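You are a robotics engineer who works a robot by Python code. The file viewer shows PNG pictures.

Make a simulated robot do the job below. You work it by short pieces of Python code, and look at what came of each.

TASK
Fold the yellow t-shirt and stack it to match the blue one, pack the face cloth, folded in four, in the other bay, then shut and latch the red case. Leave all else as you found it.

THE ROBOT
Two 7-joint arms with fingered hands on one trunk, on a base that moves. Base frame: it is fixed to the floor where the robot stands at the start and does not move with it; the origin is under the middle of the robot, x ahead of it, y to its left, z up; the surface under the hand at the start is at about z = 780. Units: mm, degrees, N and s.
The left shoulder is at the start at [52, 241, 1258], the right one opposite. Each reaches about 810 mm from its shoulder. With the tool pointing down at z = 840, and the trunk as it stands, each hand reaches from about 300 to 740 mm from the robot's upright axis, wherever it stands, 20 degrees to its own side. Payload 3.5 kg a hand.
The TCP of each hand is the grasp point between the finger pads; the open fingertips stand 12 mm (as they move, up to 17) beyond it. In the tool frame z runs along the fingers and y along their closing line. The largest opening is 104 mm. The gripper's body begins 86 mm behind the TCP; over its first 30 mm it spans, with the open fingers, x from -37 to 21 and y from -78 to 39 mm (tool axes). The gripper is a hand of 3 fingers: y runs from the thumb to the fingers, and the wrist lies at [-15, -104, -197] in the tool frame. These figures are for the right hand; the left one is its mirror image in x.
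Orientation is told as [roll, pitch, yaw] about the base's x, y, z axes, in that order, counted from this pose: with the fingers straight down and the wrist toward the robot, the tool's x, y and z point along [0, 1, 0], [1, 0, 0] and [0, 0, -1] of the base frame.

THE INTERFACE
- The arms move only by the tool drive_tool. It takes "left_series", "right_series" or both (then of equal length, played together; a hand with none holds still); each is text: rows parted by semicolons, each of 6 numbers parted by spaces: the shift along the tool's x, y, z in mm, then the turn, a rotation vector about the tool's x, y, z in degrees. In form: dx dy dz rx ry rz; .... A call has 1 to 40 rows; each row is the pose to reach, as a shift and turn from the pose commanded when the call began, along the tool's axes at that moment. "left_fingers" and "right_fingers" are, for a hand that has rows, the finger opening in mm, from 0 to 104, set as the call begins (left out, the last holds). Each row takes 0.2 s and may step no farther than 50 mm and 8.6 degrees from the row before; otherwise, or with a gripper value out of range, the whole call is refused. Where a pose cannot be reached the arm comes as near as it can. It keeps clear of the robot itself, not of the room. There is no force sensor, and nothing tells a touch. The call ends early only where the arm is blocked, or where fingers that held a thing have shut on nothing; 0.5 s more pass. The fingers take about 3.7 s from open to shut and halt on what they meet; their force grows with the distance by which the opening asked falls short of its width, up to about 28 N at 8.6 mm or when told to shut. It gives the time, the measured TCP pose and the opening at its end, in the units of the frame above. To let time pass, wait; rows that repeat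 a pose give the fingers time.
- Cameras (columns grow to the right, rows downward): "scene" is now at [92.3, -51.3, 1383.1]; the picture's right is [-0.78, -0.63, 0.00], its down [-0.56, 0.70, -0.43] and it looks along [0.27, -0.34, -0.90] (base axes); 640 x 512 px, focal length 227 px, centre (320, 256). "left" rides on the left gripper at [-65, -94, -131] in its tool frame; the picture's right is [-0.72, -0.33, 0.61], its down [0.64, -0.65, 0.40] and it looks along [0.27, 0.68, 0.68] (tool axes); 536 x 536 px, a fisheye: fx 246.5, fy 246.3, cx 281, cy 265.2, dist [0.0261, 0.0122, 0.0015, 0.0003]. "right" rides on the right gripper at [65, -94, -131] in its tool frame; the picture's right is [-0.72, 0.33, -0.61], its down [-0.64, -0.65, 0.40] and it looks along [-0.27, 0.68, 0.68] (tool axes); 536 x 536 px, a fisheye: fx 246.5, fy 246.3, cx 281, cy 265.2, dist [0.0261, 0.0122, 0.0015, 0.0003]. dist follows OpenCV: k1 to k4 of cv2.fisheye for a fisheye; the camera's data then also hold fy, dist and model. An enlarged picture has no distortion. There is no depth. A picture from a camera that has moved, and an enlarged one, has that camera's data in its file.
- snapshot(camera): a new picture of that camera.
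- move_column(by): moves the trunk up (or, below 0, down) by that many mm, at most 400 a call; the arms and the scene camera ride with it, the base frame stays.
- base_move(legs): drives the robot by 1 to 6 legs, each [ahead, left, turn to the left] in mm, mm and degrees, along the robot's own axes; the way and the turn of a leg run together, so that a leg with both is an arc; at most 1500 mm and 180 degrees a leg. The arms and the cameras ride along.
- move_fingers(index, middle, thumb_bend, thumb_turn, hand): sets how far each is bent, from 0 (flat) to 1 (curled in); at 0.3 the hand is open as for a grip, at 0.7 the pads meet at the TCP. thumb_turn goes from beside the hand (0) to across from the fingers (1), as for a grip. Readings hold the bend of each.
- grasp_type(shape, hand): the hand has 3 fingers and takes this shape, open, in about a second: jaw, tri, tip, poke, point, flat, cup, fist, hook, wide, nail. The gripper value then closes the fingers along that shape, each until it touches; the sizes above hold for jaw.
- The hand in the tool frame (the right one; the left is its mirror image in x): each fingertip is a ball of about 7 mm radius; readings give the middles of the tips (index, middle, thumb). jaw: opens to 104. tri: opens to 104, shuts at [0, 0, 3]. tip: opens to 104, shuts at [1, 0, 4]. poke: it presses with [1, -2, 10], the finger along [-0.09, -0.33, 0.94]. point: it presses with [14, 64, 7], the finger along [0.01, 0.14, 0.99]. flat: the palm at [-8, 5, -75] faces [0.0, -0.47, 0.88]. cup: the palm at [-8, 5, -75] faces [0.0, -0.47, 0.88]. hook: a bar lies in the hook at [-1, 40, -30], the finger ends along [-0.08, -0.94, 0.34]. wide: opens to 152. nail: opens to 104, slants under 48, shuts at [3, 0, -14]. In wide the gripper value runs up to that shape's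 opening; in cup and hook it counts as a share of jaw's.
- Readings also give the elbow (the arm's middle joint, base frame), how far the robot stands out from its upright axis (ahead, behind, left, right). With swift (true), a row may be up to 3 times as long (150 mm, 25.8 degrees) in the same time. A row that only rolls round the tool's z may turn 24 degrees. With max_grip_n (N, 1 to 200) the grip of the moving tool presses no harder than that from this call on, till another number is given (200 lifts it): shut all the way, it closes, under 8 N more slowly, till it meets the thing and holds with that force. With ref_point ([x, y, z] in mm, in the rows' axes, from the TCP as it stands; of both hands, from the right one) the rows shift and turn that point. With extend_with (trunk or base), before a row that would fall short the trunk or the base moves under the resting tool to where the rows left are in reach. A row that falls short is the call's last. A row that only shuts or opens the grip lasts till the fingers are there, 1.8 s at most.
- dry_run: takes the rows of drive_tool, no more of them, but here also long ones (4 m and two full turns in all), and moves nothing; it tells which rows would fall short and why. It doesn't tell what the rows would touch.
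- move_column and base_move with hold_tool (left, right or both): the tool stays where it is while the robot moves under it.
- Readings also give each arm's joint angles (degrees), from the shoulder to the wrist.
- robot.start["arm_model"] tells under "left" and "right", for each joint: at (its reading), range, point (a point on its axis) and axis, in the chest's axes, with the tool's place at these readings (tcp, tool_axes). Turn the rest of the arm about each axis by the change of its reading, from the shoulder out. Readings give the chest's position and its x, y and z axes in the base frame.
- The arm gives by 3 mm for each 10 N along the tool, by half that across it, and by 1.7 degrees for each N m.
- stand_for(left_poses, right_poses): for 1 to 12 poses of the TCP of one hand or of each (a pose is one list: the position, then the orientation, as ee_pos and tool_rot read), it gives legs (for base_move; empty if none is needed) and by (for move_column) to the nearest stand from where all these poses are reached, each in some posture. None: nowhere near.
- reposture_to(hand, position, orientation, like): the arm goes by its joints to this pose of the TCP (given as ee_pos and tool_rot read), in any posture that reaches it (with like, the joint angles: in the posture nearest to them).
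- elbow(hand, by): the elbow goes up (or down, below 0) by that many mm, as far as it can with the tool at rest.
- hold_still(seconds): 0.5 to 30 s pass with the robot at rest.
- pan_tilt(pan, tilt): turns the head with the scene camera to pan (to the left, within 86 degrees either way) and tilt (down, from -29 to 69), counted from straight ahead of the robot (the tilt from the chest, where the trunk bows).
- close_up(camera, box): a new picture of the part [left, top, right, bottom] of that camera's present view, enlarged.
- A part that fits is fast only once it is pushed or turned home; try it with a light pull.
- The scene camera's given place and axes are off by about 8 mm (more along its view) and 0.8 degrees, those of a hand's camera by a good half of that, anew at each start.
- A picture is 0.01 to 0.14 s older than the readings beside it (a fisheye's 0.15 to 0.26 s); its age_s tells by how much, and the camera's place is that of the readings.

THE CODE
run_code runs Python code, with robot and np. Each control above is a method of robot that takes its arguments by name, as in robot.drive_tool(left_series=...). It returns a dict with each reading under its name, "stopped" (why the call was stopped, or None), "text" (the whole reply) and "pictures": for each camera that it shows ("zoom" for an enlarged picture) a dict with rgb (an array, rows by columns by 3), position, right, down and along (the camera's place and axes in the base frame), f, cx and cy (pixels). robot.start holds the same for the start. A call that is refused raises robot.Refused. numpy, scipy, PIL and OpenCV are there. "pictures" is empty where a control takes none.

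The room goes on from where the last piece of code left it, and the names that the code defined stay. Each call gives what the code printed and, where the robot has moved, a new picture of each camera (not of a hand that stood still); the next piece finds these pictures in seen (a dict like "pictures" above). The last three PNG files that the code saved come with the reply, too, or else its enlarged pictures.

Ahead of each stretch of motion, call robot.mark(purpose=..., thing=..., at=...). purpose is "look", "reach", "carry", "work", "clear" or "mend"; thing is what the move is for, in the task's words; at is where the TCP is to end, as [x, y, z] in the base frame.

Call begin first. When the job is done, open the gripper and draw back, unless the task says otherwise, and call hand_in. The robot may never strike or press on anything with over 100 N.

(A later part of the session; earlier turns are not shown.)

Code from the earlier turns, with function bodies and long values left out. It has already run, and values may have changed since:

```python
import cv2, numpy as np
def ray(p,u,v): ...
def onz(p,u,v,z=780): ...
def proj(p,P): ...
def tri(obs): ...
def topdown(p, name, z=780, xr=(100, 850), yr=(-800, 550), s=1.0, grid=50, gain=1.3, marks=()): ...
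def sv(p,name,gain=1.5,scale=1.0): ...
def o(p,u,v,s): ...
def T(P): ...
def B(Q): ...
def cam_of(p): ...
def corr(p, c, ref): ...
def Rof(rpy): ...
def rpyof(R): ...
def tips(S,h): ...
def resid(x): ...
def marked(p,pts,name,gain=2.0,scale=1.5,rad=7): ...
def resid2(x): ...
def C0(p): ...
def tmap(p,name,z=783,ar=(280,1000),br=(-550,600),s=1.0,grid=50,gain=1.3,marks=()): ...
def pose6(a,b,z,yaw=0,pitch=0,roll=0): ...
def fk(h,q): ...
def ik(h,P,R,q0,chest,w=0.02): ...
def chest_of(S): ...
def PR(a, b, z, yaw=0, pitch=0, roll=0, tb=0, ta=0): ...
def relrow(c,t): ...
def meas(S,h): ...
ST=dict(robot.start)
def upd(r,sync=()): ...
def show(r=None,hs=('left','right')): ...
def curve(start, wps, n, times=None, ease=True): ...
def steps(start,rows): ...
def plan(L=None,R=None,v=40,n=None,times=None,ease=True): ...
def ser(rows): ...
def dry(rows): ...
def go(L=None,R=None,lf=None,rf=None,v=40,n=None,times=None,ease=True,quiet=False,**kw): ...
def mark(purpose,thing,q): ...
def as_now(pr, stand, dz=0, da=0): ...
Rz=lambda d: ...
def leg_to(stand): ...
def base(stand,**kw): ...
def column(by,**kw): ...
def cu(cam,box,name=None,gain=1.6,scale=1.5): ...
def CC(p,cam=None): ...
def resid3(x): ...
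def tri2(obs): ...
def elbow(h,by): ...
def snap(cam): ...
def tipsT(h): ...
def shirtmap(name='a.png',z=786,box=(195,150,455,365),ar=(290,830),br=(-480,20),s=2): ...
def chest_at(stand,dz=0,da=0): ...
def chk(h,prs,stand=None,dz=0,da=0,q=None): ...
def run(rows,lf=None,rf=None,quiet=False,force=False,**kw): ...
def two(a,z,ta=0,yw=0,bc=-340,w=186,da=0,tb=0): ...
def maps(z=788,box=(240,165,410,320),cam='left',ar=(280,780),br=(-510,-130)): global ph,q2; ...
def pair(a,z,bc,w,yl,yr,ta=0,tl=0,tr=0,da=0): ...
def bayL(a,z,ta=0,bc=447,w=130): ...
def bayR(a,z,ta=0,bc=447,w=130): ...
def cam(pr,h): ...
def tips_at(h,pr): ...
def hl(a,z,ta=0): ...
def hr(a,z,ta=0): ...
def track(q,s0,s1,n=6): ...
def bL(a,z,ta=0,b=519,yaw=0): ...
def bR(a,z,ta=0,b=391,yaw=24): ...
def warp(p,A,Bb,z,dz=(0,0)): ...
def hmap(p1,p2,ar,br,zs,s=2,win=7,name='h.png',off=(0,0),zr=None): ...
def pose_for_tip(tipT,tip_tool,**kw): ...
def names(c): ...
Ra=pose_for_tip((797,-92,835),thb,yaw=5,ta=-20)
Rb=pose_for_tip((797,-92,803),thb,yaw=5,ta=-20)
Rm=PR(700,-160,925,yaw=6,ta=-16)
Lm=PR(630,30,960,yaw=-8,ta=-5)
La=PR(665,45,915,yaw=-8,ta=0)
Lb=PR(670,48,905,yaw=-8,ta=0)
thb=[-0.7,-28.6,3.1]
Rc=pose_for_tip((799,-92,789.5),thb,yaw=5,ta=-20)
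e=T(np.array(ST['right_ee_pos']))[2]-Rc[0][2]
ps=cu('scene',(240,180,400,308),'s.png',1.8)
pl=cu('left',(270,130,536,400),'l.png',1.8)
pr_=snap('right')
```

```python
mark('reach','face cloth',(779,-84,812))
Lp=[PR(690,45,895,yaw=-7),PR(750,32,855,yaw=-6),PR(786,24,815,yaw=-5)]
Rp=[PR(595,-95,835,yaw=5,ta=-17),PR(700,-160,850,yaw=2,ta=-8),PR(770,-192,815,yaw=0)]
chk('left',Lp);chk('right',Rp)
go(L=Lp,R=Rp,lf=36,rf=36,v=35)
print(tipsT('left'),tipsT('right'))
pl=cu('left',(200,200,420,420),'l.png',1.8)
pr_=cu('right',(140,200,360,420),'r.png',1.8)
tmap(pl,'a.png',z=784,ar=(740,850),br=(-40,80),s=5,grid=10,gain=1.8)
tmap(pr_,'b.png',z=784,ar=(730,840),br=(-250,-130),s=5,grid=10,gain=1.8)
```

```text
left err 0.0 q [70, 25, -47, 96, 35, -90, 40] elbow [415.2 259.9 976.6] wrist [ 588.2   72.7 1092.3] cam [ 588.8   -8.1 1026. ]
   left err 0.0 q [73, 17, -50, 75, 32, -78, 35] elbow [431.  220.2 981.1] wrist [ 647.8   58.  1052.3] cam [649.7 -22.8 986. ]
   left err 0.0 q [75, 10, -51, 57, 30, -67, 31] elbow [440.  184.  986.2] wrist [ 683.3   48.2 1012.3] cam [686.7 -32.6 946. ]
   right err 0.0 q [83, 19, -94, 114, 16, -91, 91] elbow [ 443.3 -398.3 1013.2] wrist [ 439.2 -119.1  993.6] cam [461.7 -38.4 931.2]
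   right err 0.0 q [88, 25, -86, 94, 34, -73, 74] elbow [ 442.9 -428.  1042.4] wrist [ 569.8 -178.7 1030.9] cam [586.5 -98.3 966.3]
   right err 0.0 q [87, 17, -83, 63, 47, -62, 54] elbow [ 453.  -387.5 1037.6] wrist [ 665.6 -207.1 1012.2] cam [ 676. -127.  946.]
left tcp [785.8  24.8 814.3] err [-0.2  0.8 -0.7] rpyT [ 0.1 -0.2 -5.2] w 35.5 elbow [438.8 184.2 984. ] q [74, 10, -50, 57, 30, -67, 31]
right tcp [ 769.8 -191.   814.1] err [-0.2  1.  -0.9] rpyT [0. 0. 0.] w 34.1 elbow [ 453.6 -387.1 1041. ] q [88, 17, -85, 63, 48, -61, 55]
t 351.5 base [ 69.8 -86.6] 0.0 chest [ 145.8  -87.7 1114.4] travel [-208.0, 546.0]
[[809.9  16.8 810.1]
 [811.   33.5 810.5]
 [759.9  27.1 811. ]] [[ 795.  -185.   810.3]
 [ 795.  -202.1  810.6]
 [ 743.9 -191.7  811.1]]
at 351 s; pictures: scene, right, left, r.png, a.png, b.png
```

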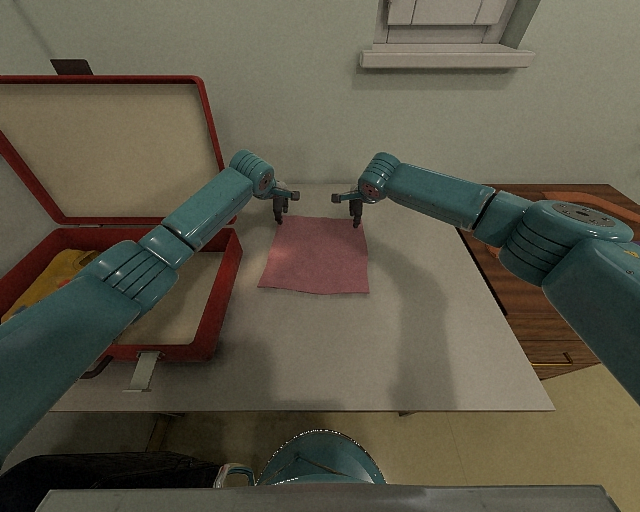

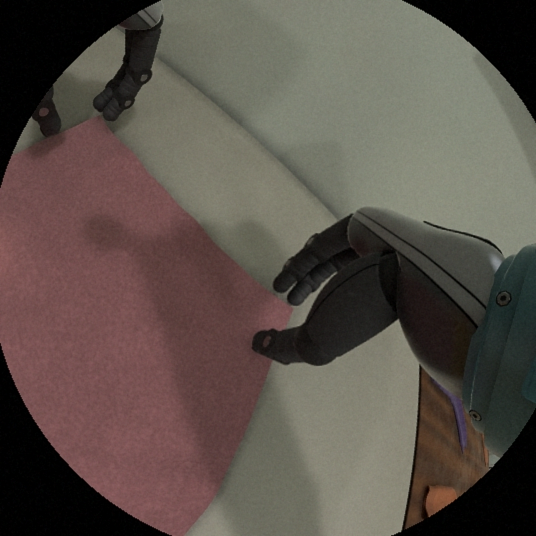

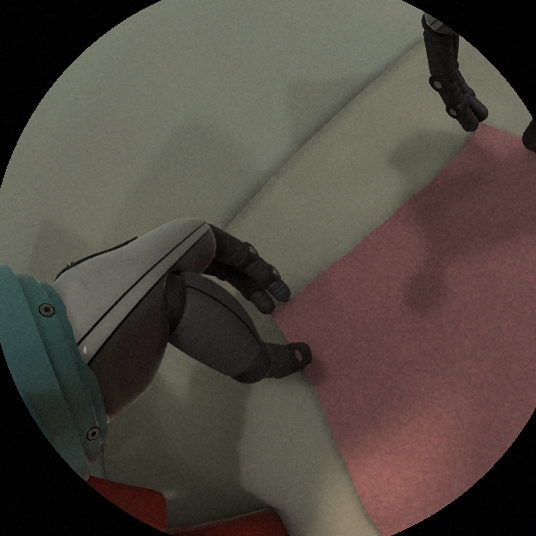

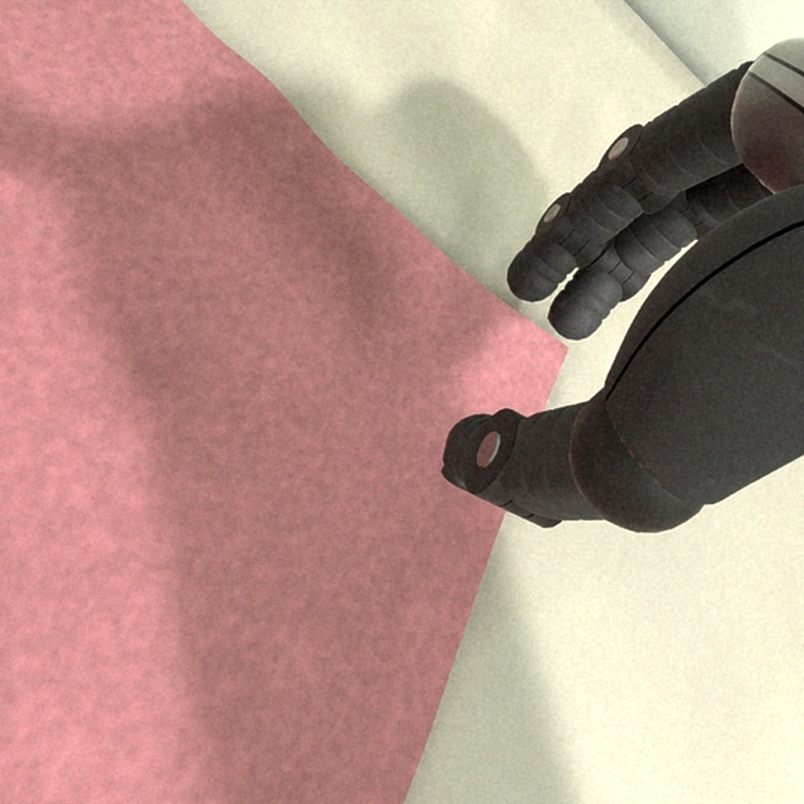

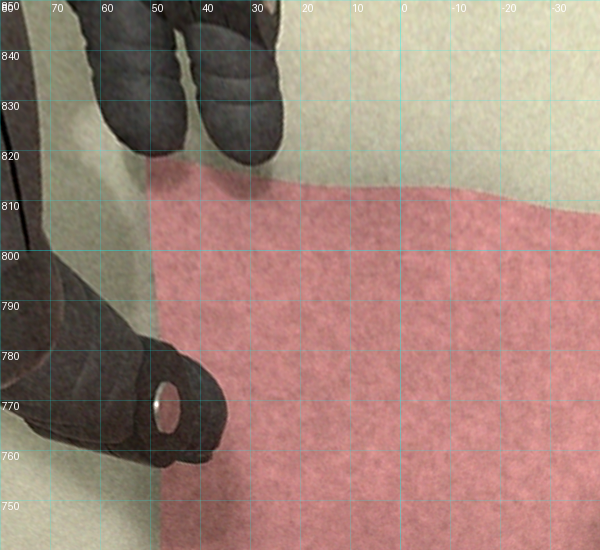

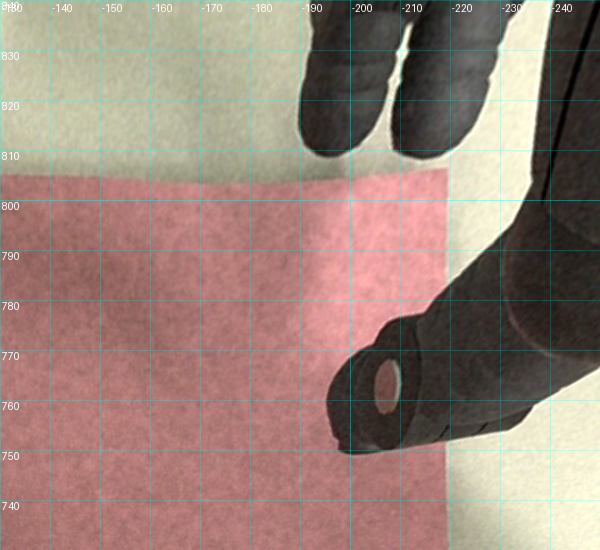

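```python
L=PR(785,24,792.3,yaw=-5,pitch=-0.8); R=PR(773,-194,792.3,yaw=0,pitch=-0.8)
go(L=[L],R=[R],n=4)
Lc=PR(775,25,792.3,yaw=-5,pitch=-0.8); Rc=PR(763,-194,792.3,yaw=0,pitch=-0.8)
go(L=[Lc],R=[Rc],lf=0,rf=0,n=8,ease=False,quiet=True)
print(ST['left_fingertips'],ST['right_fingertips'])
mark('work','face cloth',(745,-84,835))
go(L=[PR(755,24,835,yaw=-5)],R=[PR(742,-191,835,yaw=0)],n=4)
print(ST['left_fingertips'],ST['right_fingertips'])
pl=cu('left',(200,220,420,440),'l.png',1.8)
pr_=cu('right',(140,200,360,420),'r.png',1.8)
```

```text
left tcp [785.3  25.1 794.6] err [0.3 1.1 2.3] rpyT [ 0.1 -0.8 -5.2] w 35.9 elbow [434.9 183.1 975. ] q [72, 10, -51, 56, 28, -64, 31]
right tcp [ 773.  -192.6  794.3] err [0.  1.4 2. ] rpyT [ 0.  -0.7  0.1] w 35.4 elbow [ 452.2 -382.3 1030. ] q [86, 16, -85, 61, 46, -58, 55]
t 352.8 base [ 69.8 -86.6] 0.0 chest [ 144.9  -87.8 1114.6] travel [-208.0, 546.0]
[[-5.6, 3.6, 5.7], [11.3, 3.3, 3.1], [-0.5, -10.1, 4.2]] [[7.0, 4.0, 5.2], [-9.8, 3.8, 3.2], [1.4, -9.9, 4.0]]
left tcp [754.8  25.1 835.2] err [-0.2  1.1  0.2] rpyT [ 0.1 -0.2 -5.1] w 0.0 elbow [430.8 211.  975. ] q [72, 15, -51, 72, 30, -75, 36]
right tcp [ 741.8 -190.4  834.5] err [-0.2  0.6 -0.5] rpyT [0.  0.2 0.1] w 0.0 elbow [ 449.6 -412.3 1050. ] q [90, 22, -85, 75, 47, -67, 61]
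t 356.2 base [ 69.8 -86.6] 0.0 chest [ 146.   -87.6 1114.1] travel [-208.0, 546.0]
[[-6.8, 4.8, 5.2], [7.0, 3.6, 4.2], [-0.8, -8.8, 4.2]] [[7.0, 4.0, 5.2], [-9.8, 3.8, 3.2], [1.4, -9.9, 4.0]]
at 356 s; pictures: scene, right, left, l.png, r.png
```

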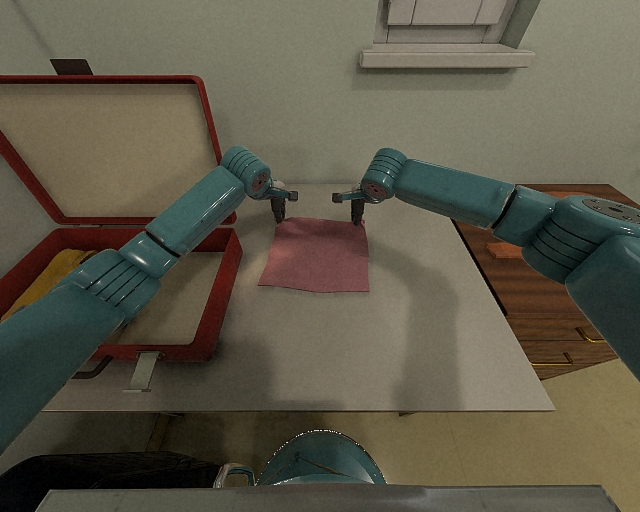

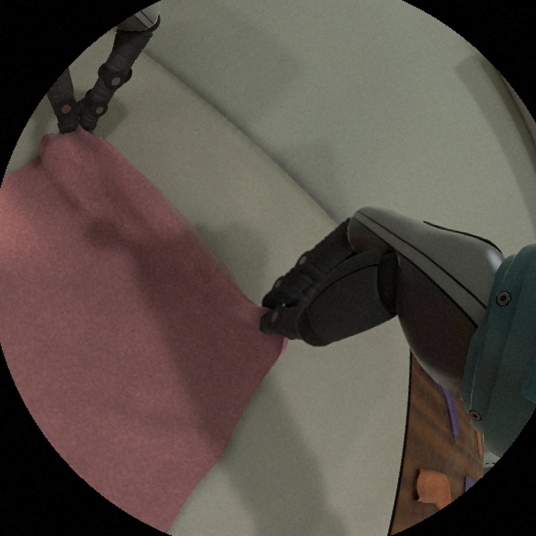

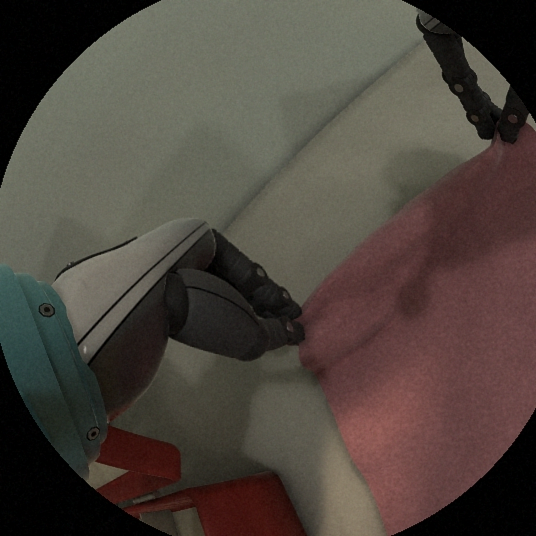

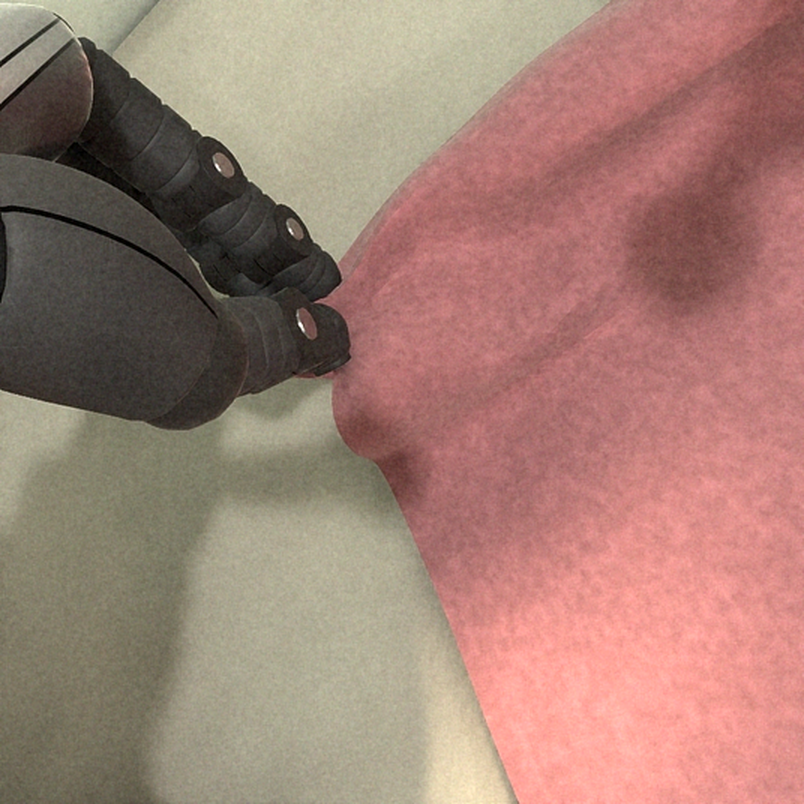

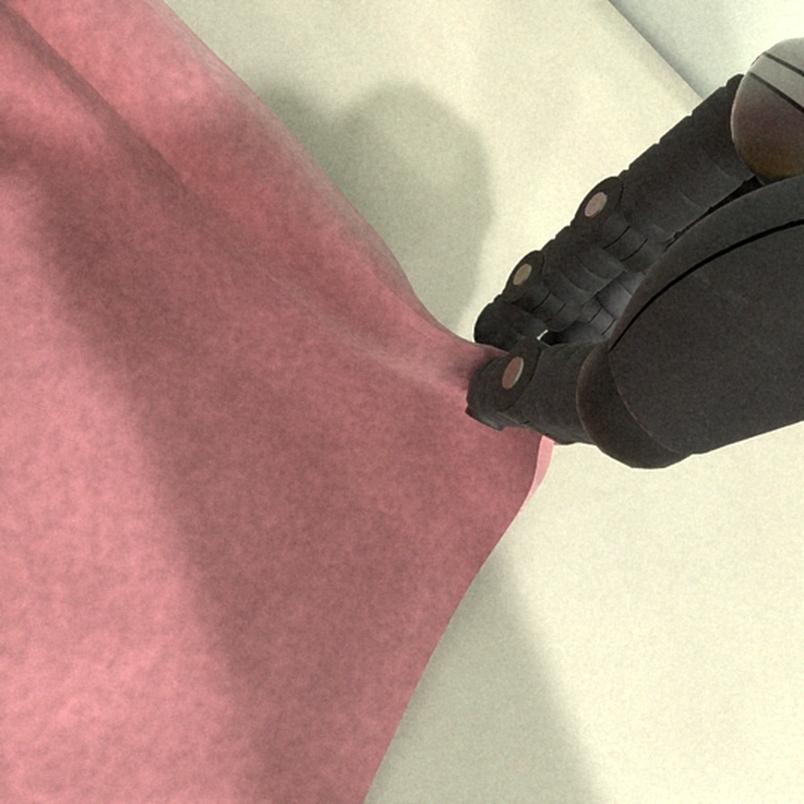

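```python
ps=cu('scene',(255,190,385,300),'s.png',1.8)
p1=cu('left',(440,80,536,190),'l.png',1.8)
p2=cu('right',(15,80,125,190),'r.png',1.8)
```

```text
at 356 s; pictures: s.png, l.png, r.png
```

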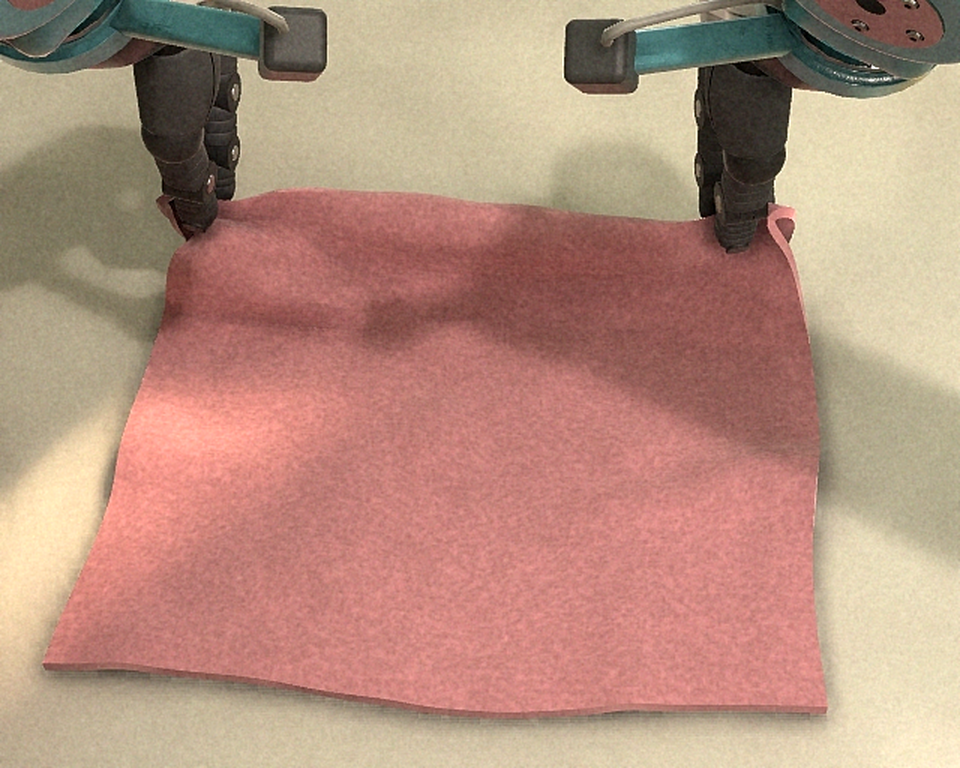

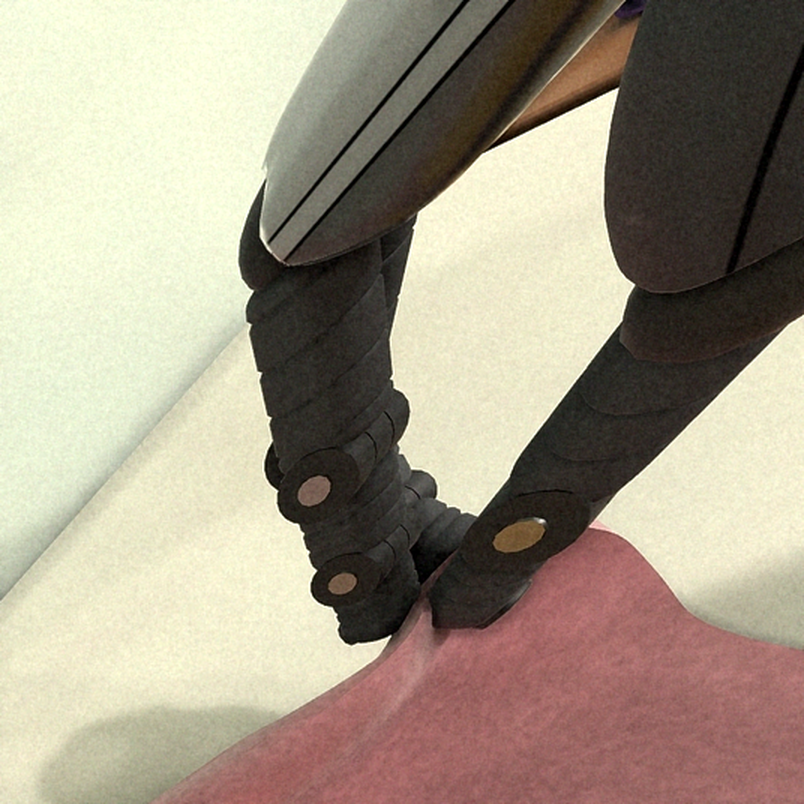

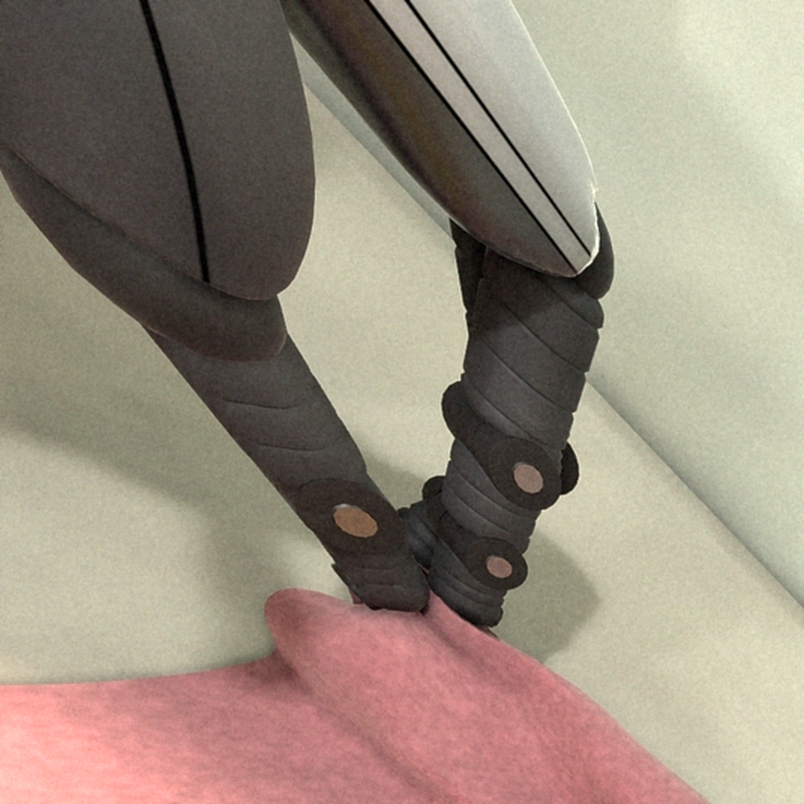

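```python
for nm,uv in [('NL',(44,664)),('NR',(827,710)),('mid',(480,713))]: print(nm,T(onz(ps,uv[0]/1.5,uv[1]/1.5,784)))
mark('work','face cloth',(580,-72,822))
Pp=[(712,875,0.25),(676,898,0.5),(635,874,0.72),(600,840,0.9),(586,824,1.0)]
Lp=[PR(a+7,24+16*s,z,yaw=-5,ta=-8*s) for a,z,s in Pp]
Rp=[PR(a-7,-191+11*s,z,yaw=0,ta=-8*s) for a,z,s in Pp]
go(L=Lp,R=Rp,v=24)
print(ST['left_fingertips'][2],ST['right_fingertips'][2])
ps=cu('scene',(245,215,385,327),'s.png',1.8)
tmap(ps,'a.png',z=786,ar=(490,740),br=(-270,110),s=2.4,grid=20,gain=1.8)
```

```text
NL [563.9  64.6 784. ]
NR [ 545.5 -206.1  784. ]
mid [544.2 -87.6 784. ]
left tcp [592.8  40.5 823.8] err [-0.2  0.5 -0.2] rpyT [ 0.5 -7.7 -4.9] w 0.0 elbow [345.3 302.5 917. ] q [51, 34, -53, 123, 16, -89, 56]
right tcp [ 579.  -180.2  823.8] err [ 0.  -0.2 -0.2] rpyT [-0.  -8.1  0.1] w 0.0 elbow [ 416.5 -473.2 1024. ] q [84, 34, -92, 123, 25, -88, 91]
t 359.9 base [ 69.8 -86.6] 0.0 chest [ 145.8  -87.8 1114.4] travel [-208.0, 546.0]
[-2.3, -9.0, 3.4] [1.1, -8.9, 4.1]
at 360 s; pictures: scene, right, left, s.png, a.png
```

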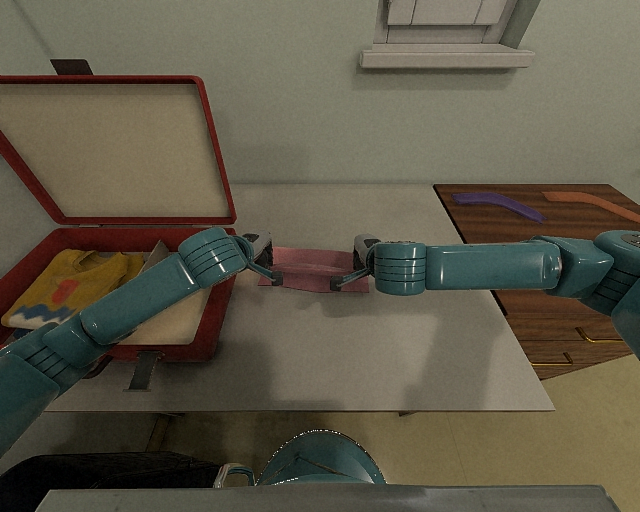

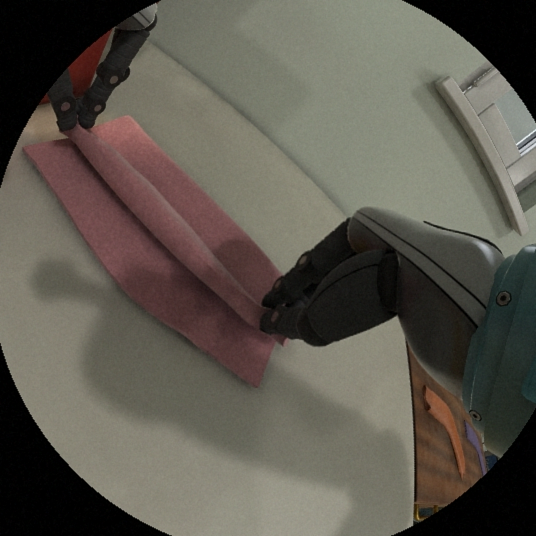

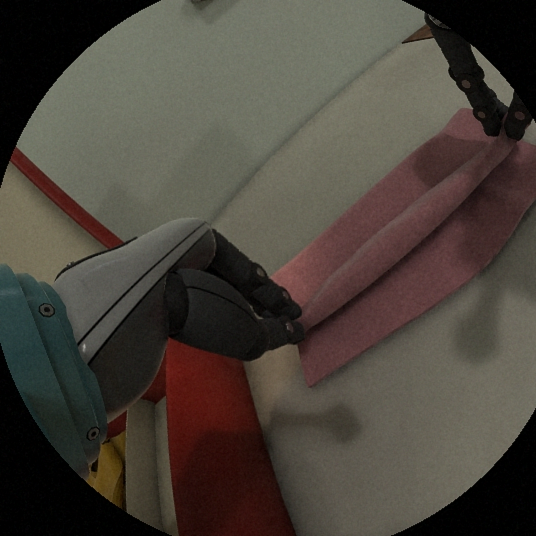

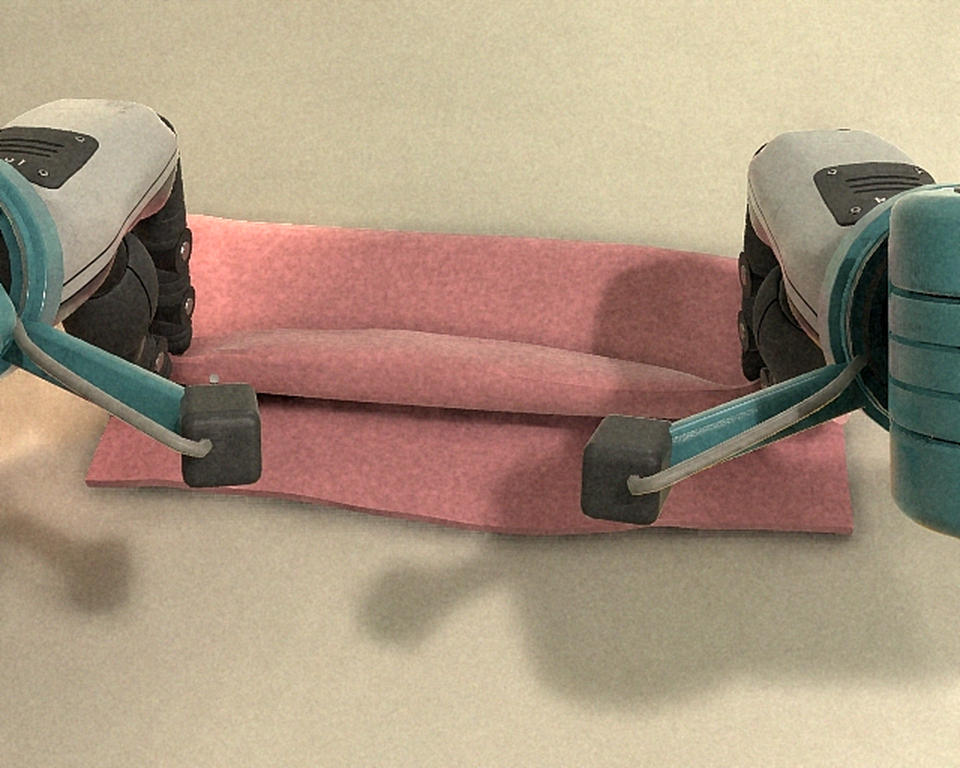

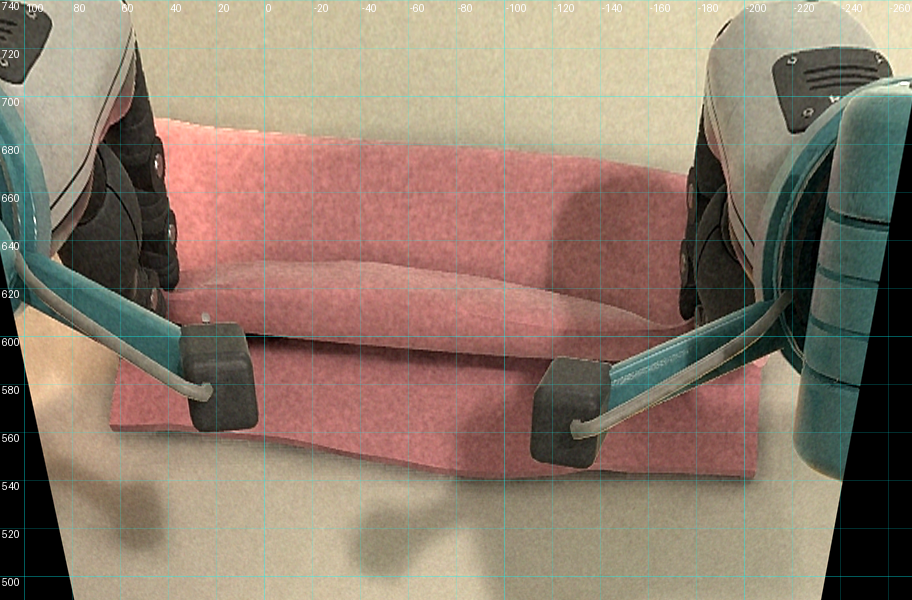

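```python
go(L=[PR(589,41,820,yaw=-5,ta=-6)],R=[PR(573,-180,818,yaw=0,ta=-6)],n=2,quiet=True)
mark('clear','face cloth',(585,-70,845))
go(L=[PR(590,41,826,yaw=-5,ta=-5),PR(593,41,848,yaw=-5,ta=-2)],R=[PR(574,-180,824,yaw=0,ta=-5),PR(577,-182,846,yaw=0,ta=-2)],lf=50,rf=50,n=9,ease=False)
ps=cu('scene',(245,215,385,327),'s.png',1.8)
tmap(ps,'a.png',z=789,ar=(490,740),br=(-270,110),s=2.4,grid=20,gain=1.8)
```

```text
left tcp [593.3  40.8 848. ] err [ 0.3 -0.2  0. ] rpyT [ 0.  -2.2 -4.8] w 49.5 elbow [364.6 293.6 930. ] q [56, 32, -50, 121, 26, -95, 53]
right tcp [ 577.3 -182.   845.7] err [ 0.3 -0.  -0.3] rpyT [ 0.  -2.   0.1] w 50.3 elbow [ 421.9 -473.7 1043. ] q [87, 34, -88, 121, 37, -88, 87]
t 363.0 base [ 69.8 -86.6] 0.0 chest [ 145.7  -87.8 1114.4] travel [-208.0, 546.0]
at 363 s; pictures: scene, right, left, s.png, a.png
```

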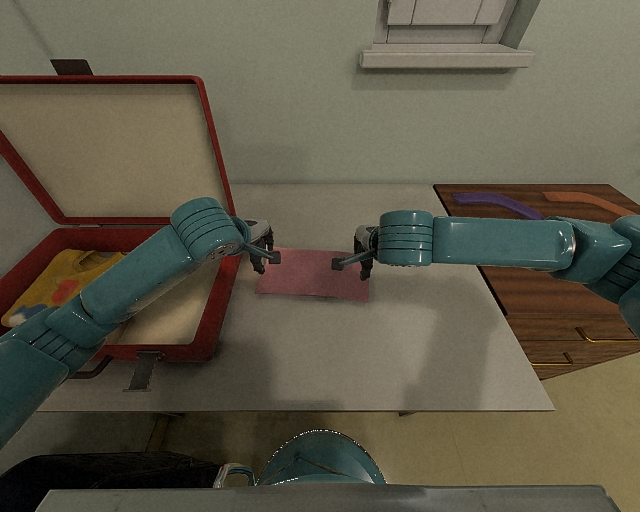

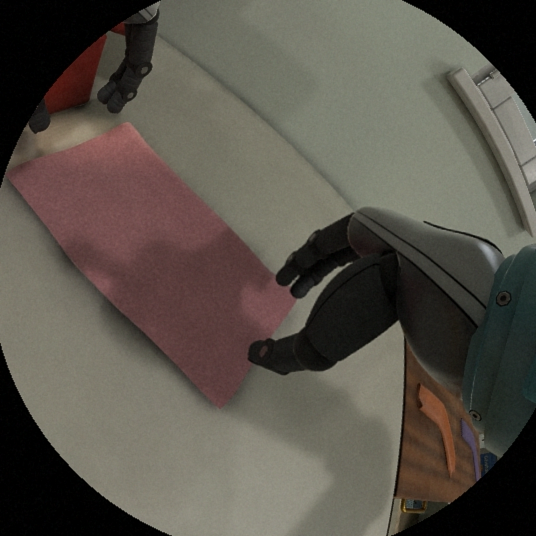

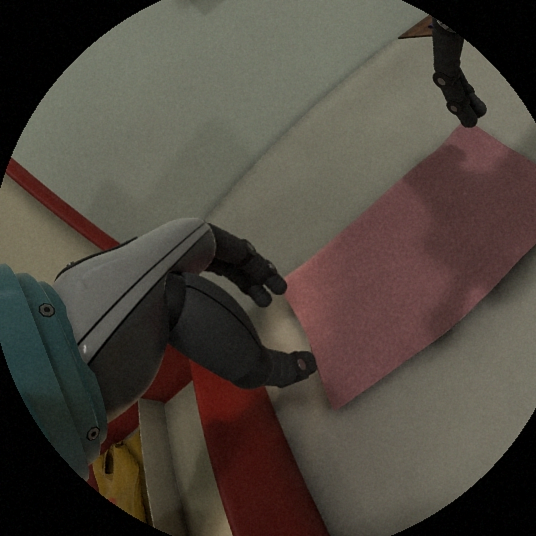

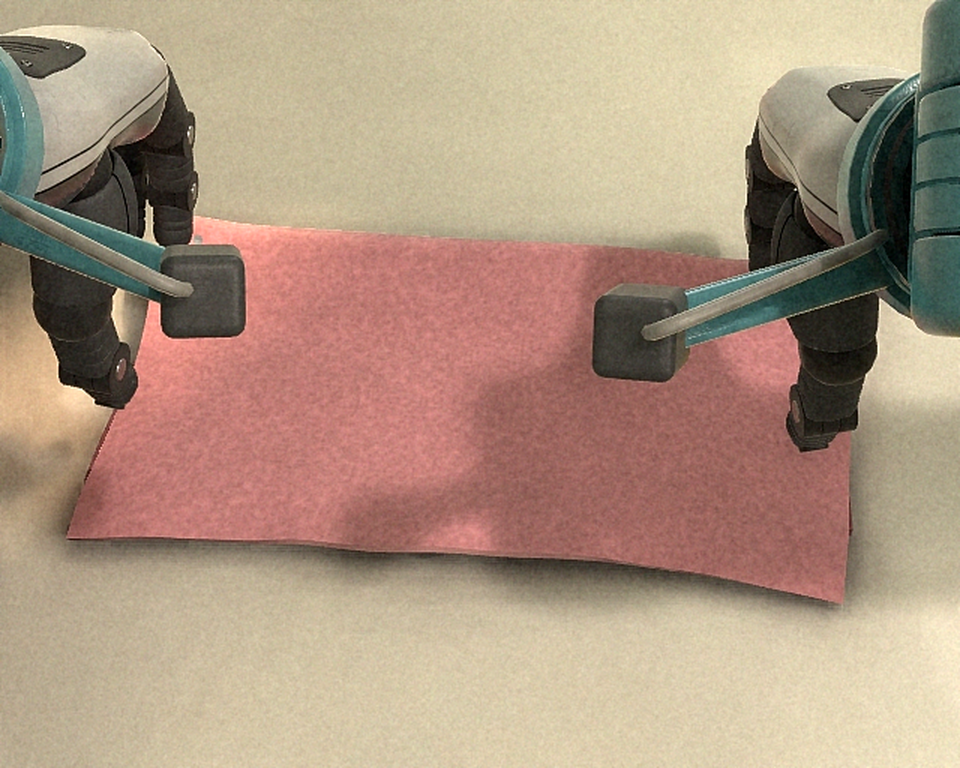

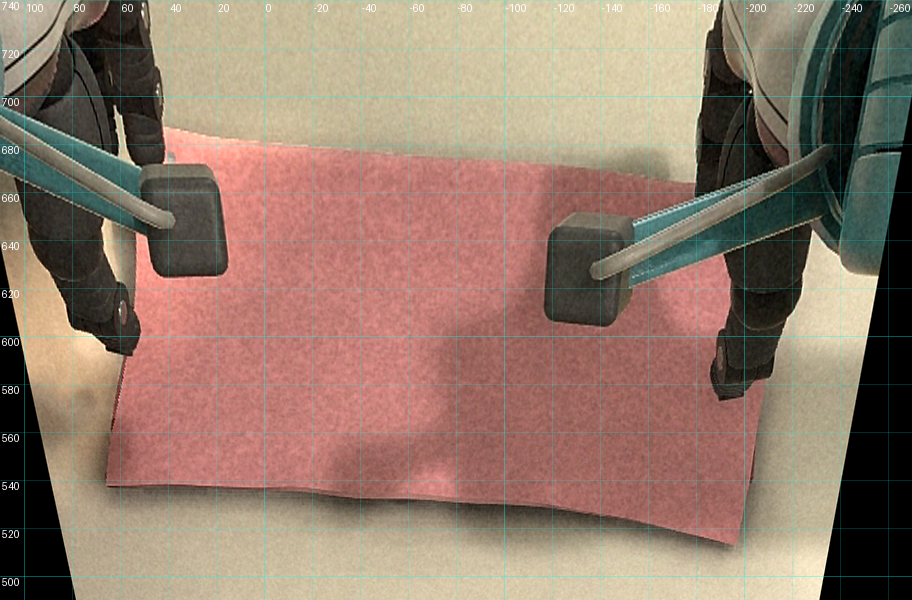

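```python
pl=cu('left',(260,270,470,480),'l.png',1.8)
pr_=cu('right',(110,260,320,470),'r.png',1.8)
tmap(pl,'a.png',z=785,ar=(495,625),br=(-50,90),s=5,grid=10,gain=1.8)
tmap(pr_,'b.png',z=785,ar=(480,610),br=(-230,-90),s=5,grid=10,gain=1.8)
```

```text
at 363 s; pictures: r.png, a.png, b.png
```

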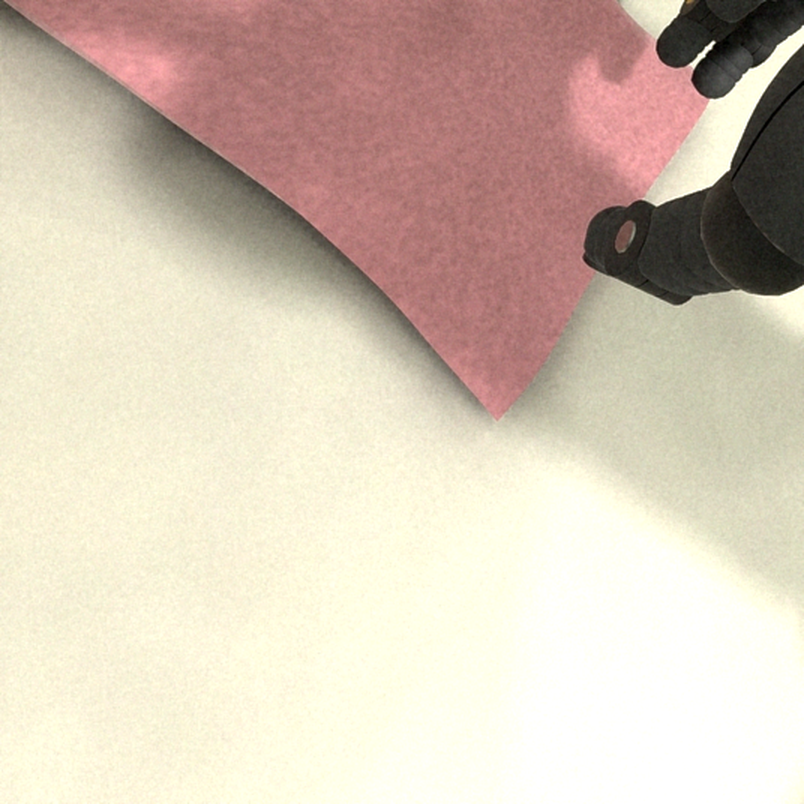

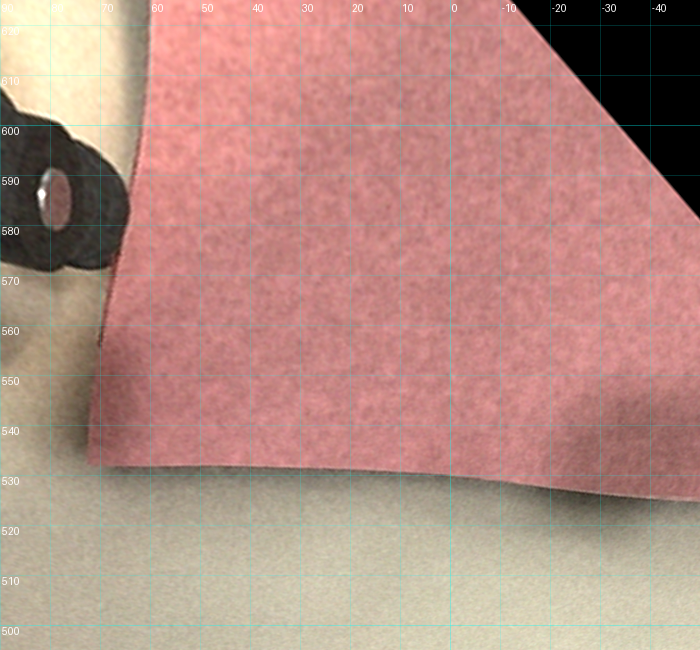

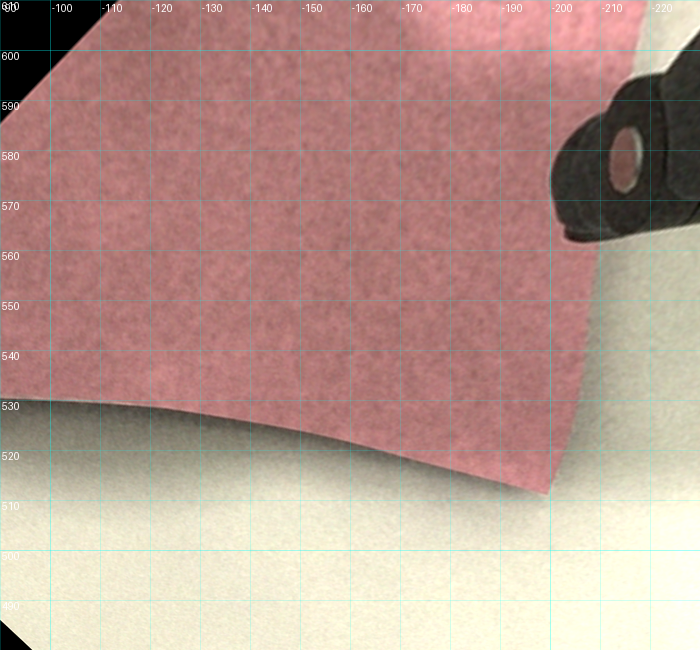

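```python
tl=[0,-22,3.3]
LP=lambda a,z:pose_for_tip((a,52,z),tl,yaw=-12,pitch=-8)
RP=lambda a,z:pose_for_tip((a,-184,z),tl,yaw=5,pitch=-8)
chk('left',[LP(535,815),LP(535,790),LP(555,790)]);chk('right',[RP(519,815),RP(519,790),RP(539,790)])
chk('left',[LP(535,815),LP(535,790),LP(555,790)],dz=40)
```

```text
left err 0.0 q [47, 41, -52, 131, 19, -84, 53] elbow [318.1 331.9 919.4] wrist [ 431.1   89.5 1002.1] cam [433.5   7.1 938. ]
   left err 0.0 q [44, 41, -54, 129, 16, -80, 53] elbow [308.1 332.5 912.3] wrist [431.1  89.5 977.1] cam [433.5   7.1 913. ]
   left err 0.0 q [46, 40, -53, 125, 17, -78, 52] elbow [317.1 327.2 914.3] wrist [451.1  89.5 977.1] cam [453.5   7.1 913. ]
   right err 0.0 q [83, 37, -94, 131, 23, -89, 91] elbow [ 406.9 -487.8 1021.2] wrist [ 411.3 -208.5 1002.1] cam [ 423.7 -127.1  938. ]
   right err 0.0 q [80, 37, -96, 129, 18, -86, 92] elbow [ 402.9 -486.5 1008.9] wrist [ 411.3 -208.5  977.1] cam [ 423.7 -127.1  913. ]
   right err 0.0 q [81, 37, -96, 125, 20, -83, 90] elbow [ 405.5 -485.  1012.8] wrist [ 431.3 -208.5  977.1] cam [ 443.7 -127.1  913. ]
   left err 0.0 q [47, 41, -52, 131, 19, -84, 53] elbow [318.1 331.9 919.4] wrist [ 431.1   89.5 1002.1] cam [433.5   7.1 938. ]
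   left err 0.0 q [44, 41, -54, 129, 16, -80, 53] elbow [308.1 332.5 912.3] wrist [431.1  89.5 977.1] cam [433.5   7.1 913. ]
   left err 0.0 q [46, 40, -53, 125, 17, -78, 52] elbow [317.1 327.2 914.3] wrist [451.1  89.5 977.1] cam [453.5   7.1 913. ]
at 363 s; pictures: none, as the robot has not moved
```

```python
mark('work','face cloth',(575,-66,796))
go(L=[LP(545,825),LP(535,800),LP(535,790.5)],R=[RP(530,825),RP(519,800),RP(519,790.5)],lf=30,rf=30,v=14)
print(tipsT('left'),tipsT('right'))
go(L=[LP(555,790.8)],R=[RP(540,790.8)],n=6)
ps=cu('scene',(245,215,385,327),'s.png',1.8)
pl=cu('left',(230,230,470,470),'l.png',1.8)
pr_=cu('right',(90,210,330,450),'r.png',1.8)
```

```text
left tcp [555.7  47.8 797.3] err [-0.2  0.2  0.5] rpyT [  0.1  -7.9 -12.2] w 29.0 elbow [309.  333.5 913. ] q [44, 41, -54, 129, 16, -80, 53]
right tcp [ 539.8 -182.2  797.4] err [-0.5 -0.1  0.6] rpyT [-0.2 -7.9  4.8] w 29.2 elbow [ 404.4 -485.1 1010. ] q [80, 37, -97, 129, 19, -87, 92]
t 365.3 base [ 69.8 -86.6] 0.0 chest [ 145.7  -87.8 1114.2] travel [-208.0, 546.0]
[[576.6  37.5 797.2]
 [579.8  54.6 797.2]
 [535.1  52.1 791.8]] [[ 561.6 -173.9  796.4]
 [ 563.5 -190.9  796. ]
 [ 517.8 -184.3  791.6]]
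left tcp [576.2  48.2 797.6] err [0.4 0.7 0.5] rpyT [  0.1  -7.9 -12.1] w 30.2 elbow [318.  327.8 915. ] q [46, 40, -53, 125, 18, -78, 52]
right tcp [ 561.1 -182.   798. ] err [-0.1  0.1  0.9] rpyT [-0.2 -7.8  4.8] w 29.6 elbow [ 406.1 -483.6 1013. ] q [81, 36, -95, 124, 21, -84, 90]
t 367.0 base [ 69.8 -86.6] 0.0 chest [ 145.7  -87.7 1114.1] travel [-208.0, 546.0]
at 367 s; pictures: scene, right, left, s.png, l.png, r.png
```

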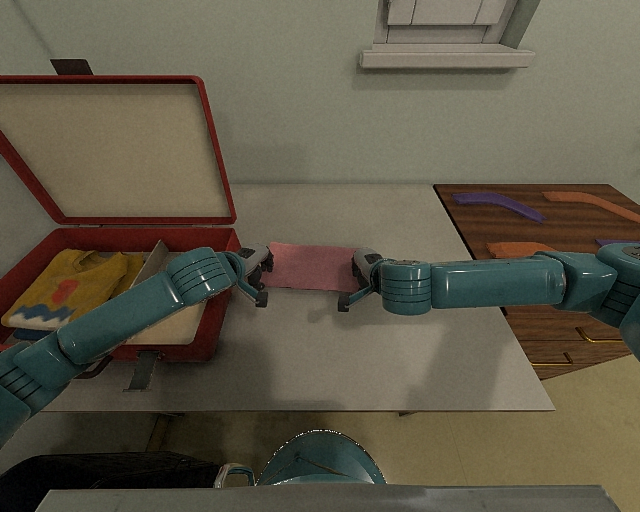

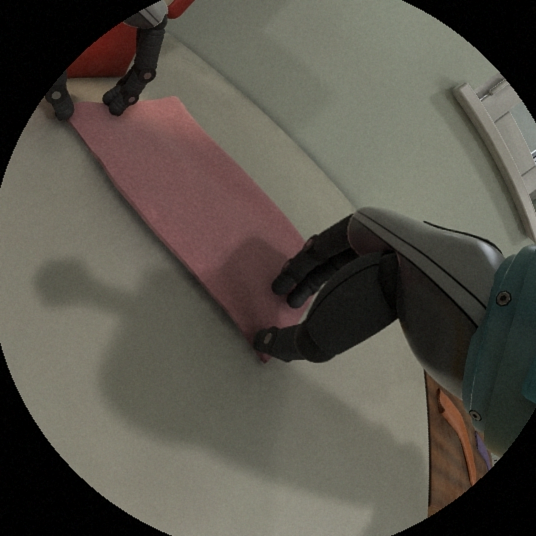

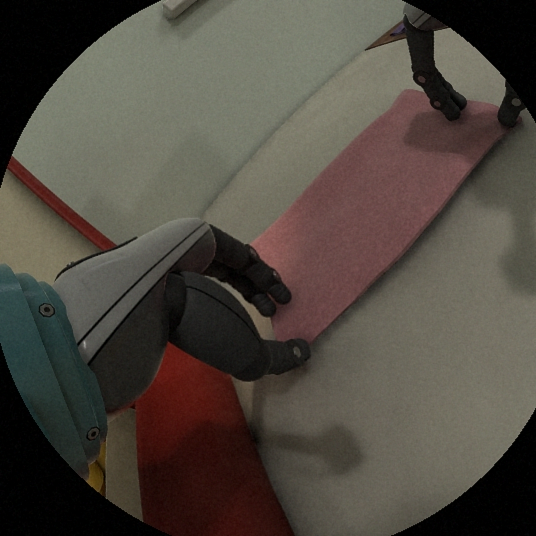

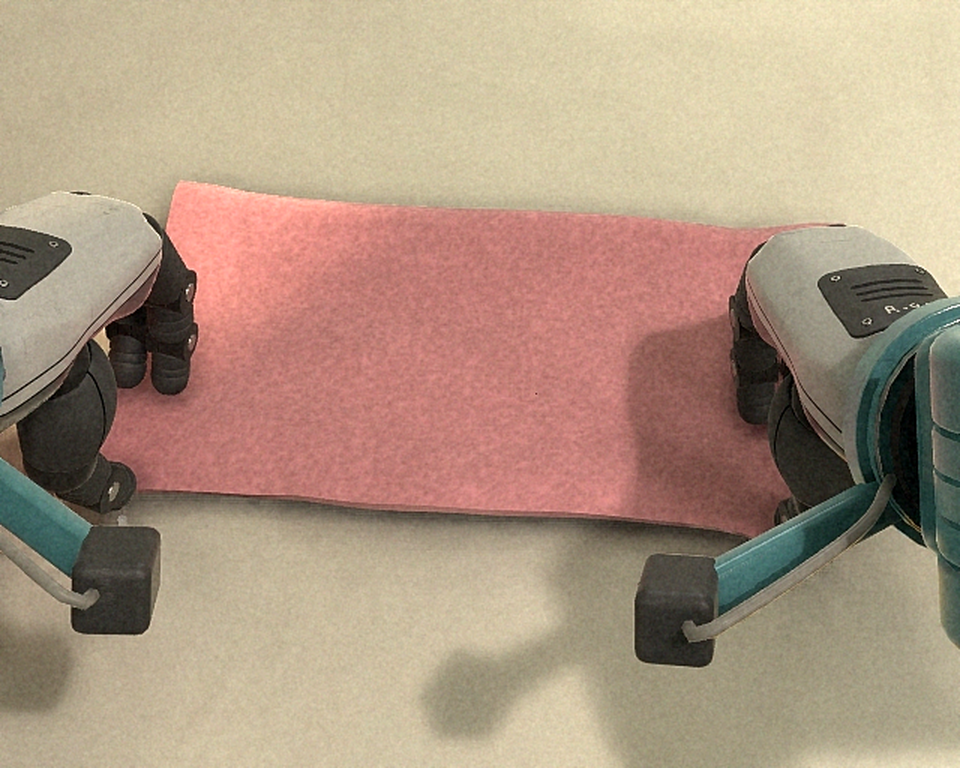

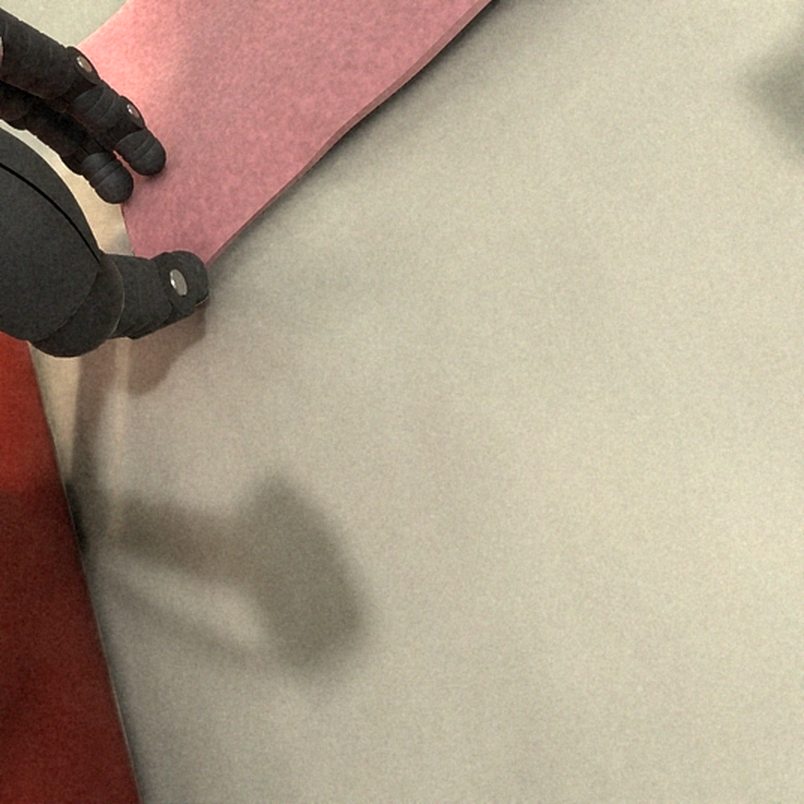

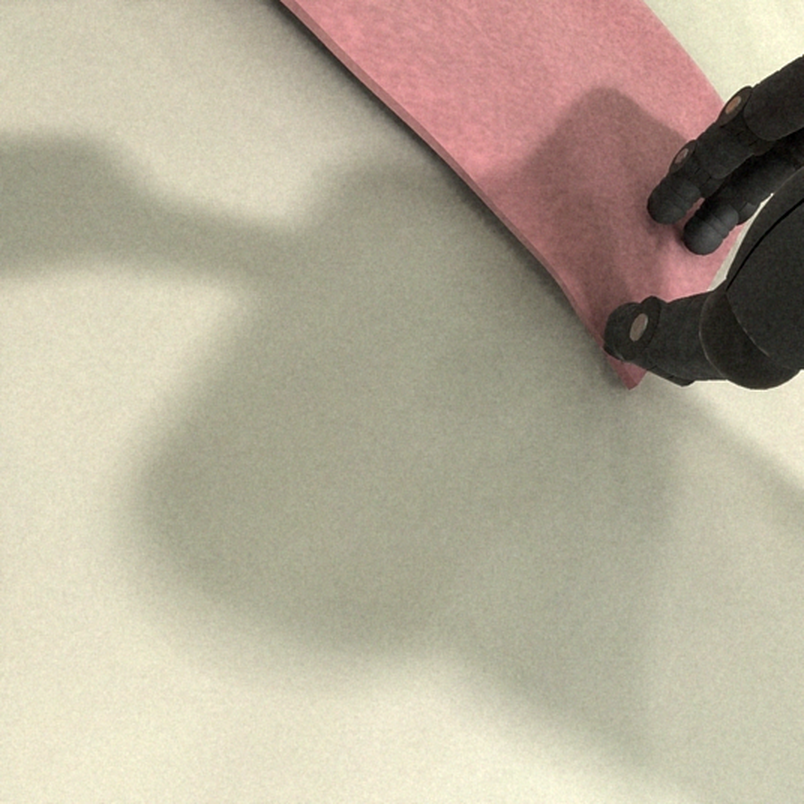

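```python
tmap(ps,'a.png',z=789,ar=(490,740),br=(-270,110),s=2.4,grid=20,gain=1.8)
p1=cu('left',(400,70,536,200),'l.png',2.2)
p2=cu('right',(30,70,190,230),'r.png',2.2)
```

```text
at 367 s; pictures: a.png, l.png, r.png
```

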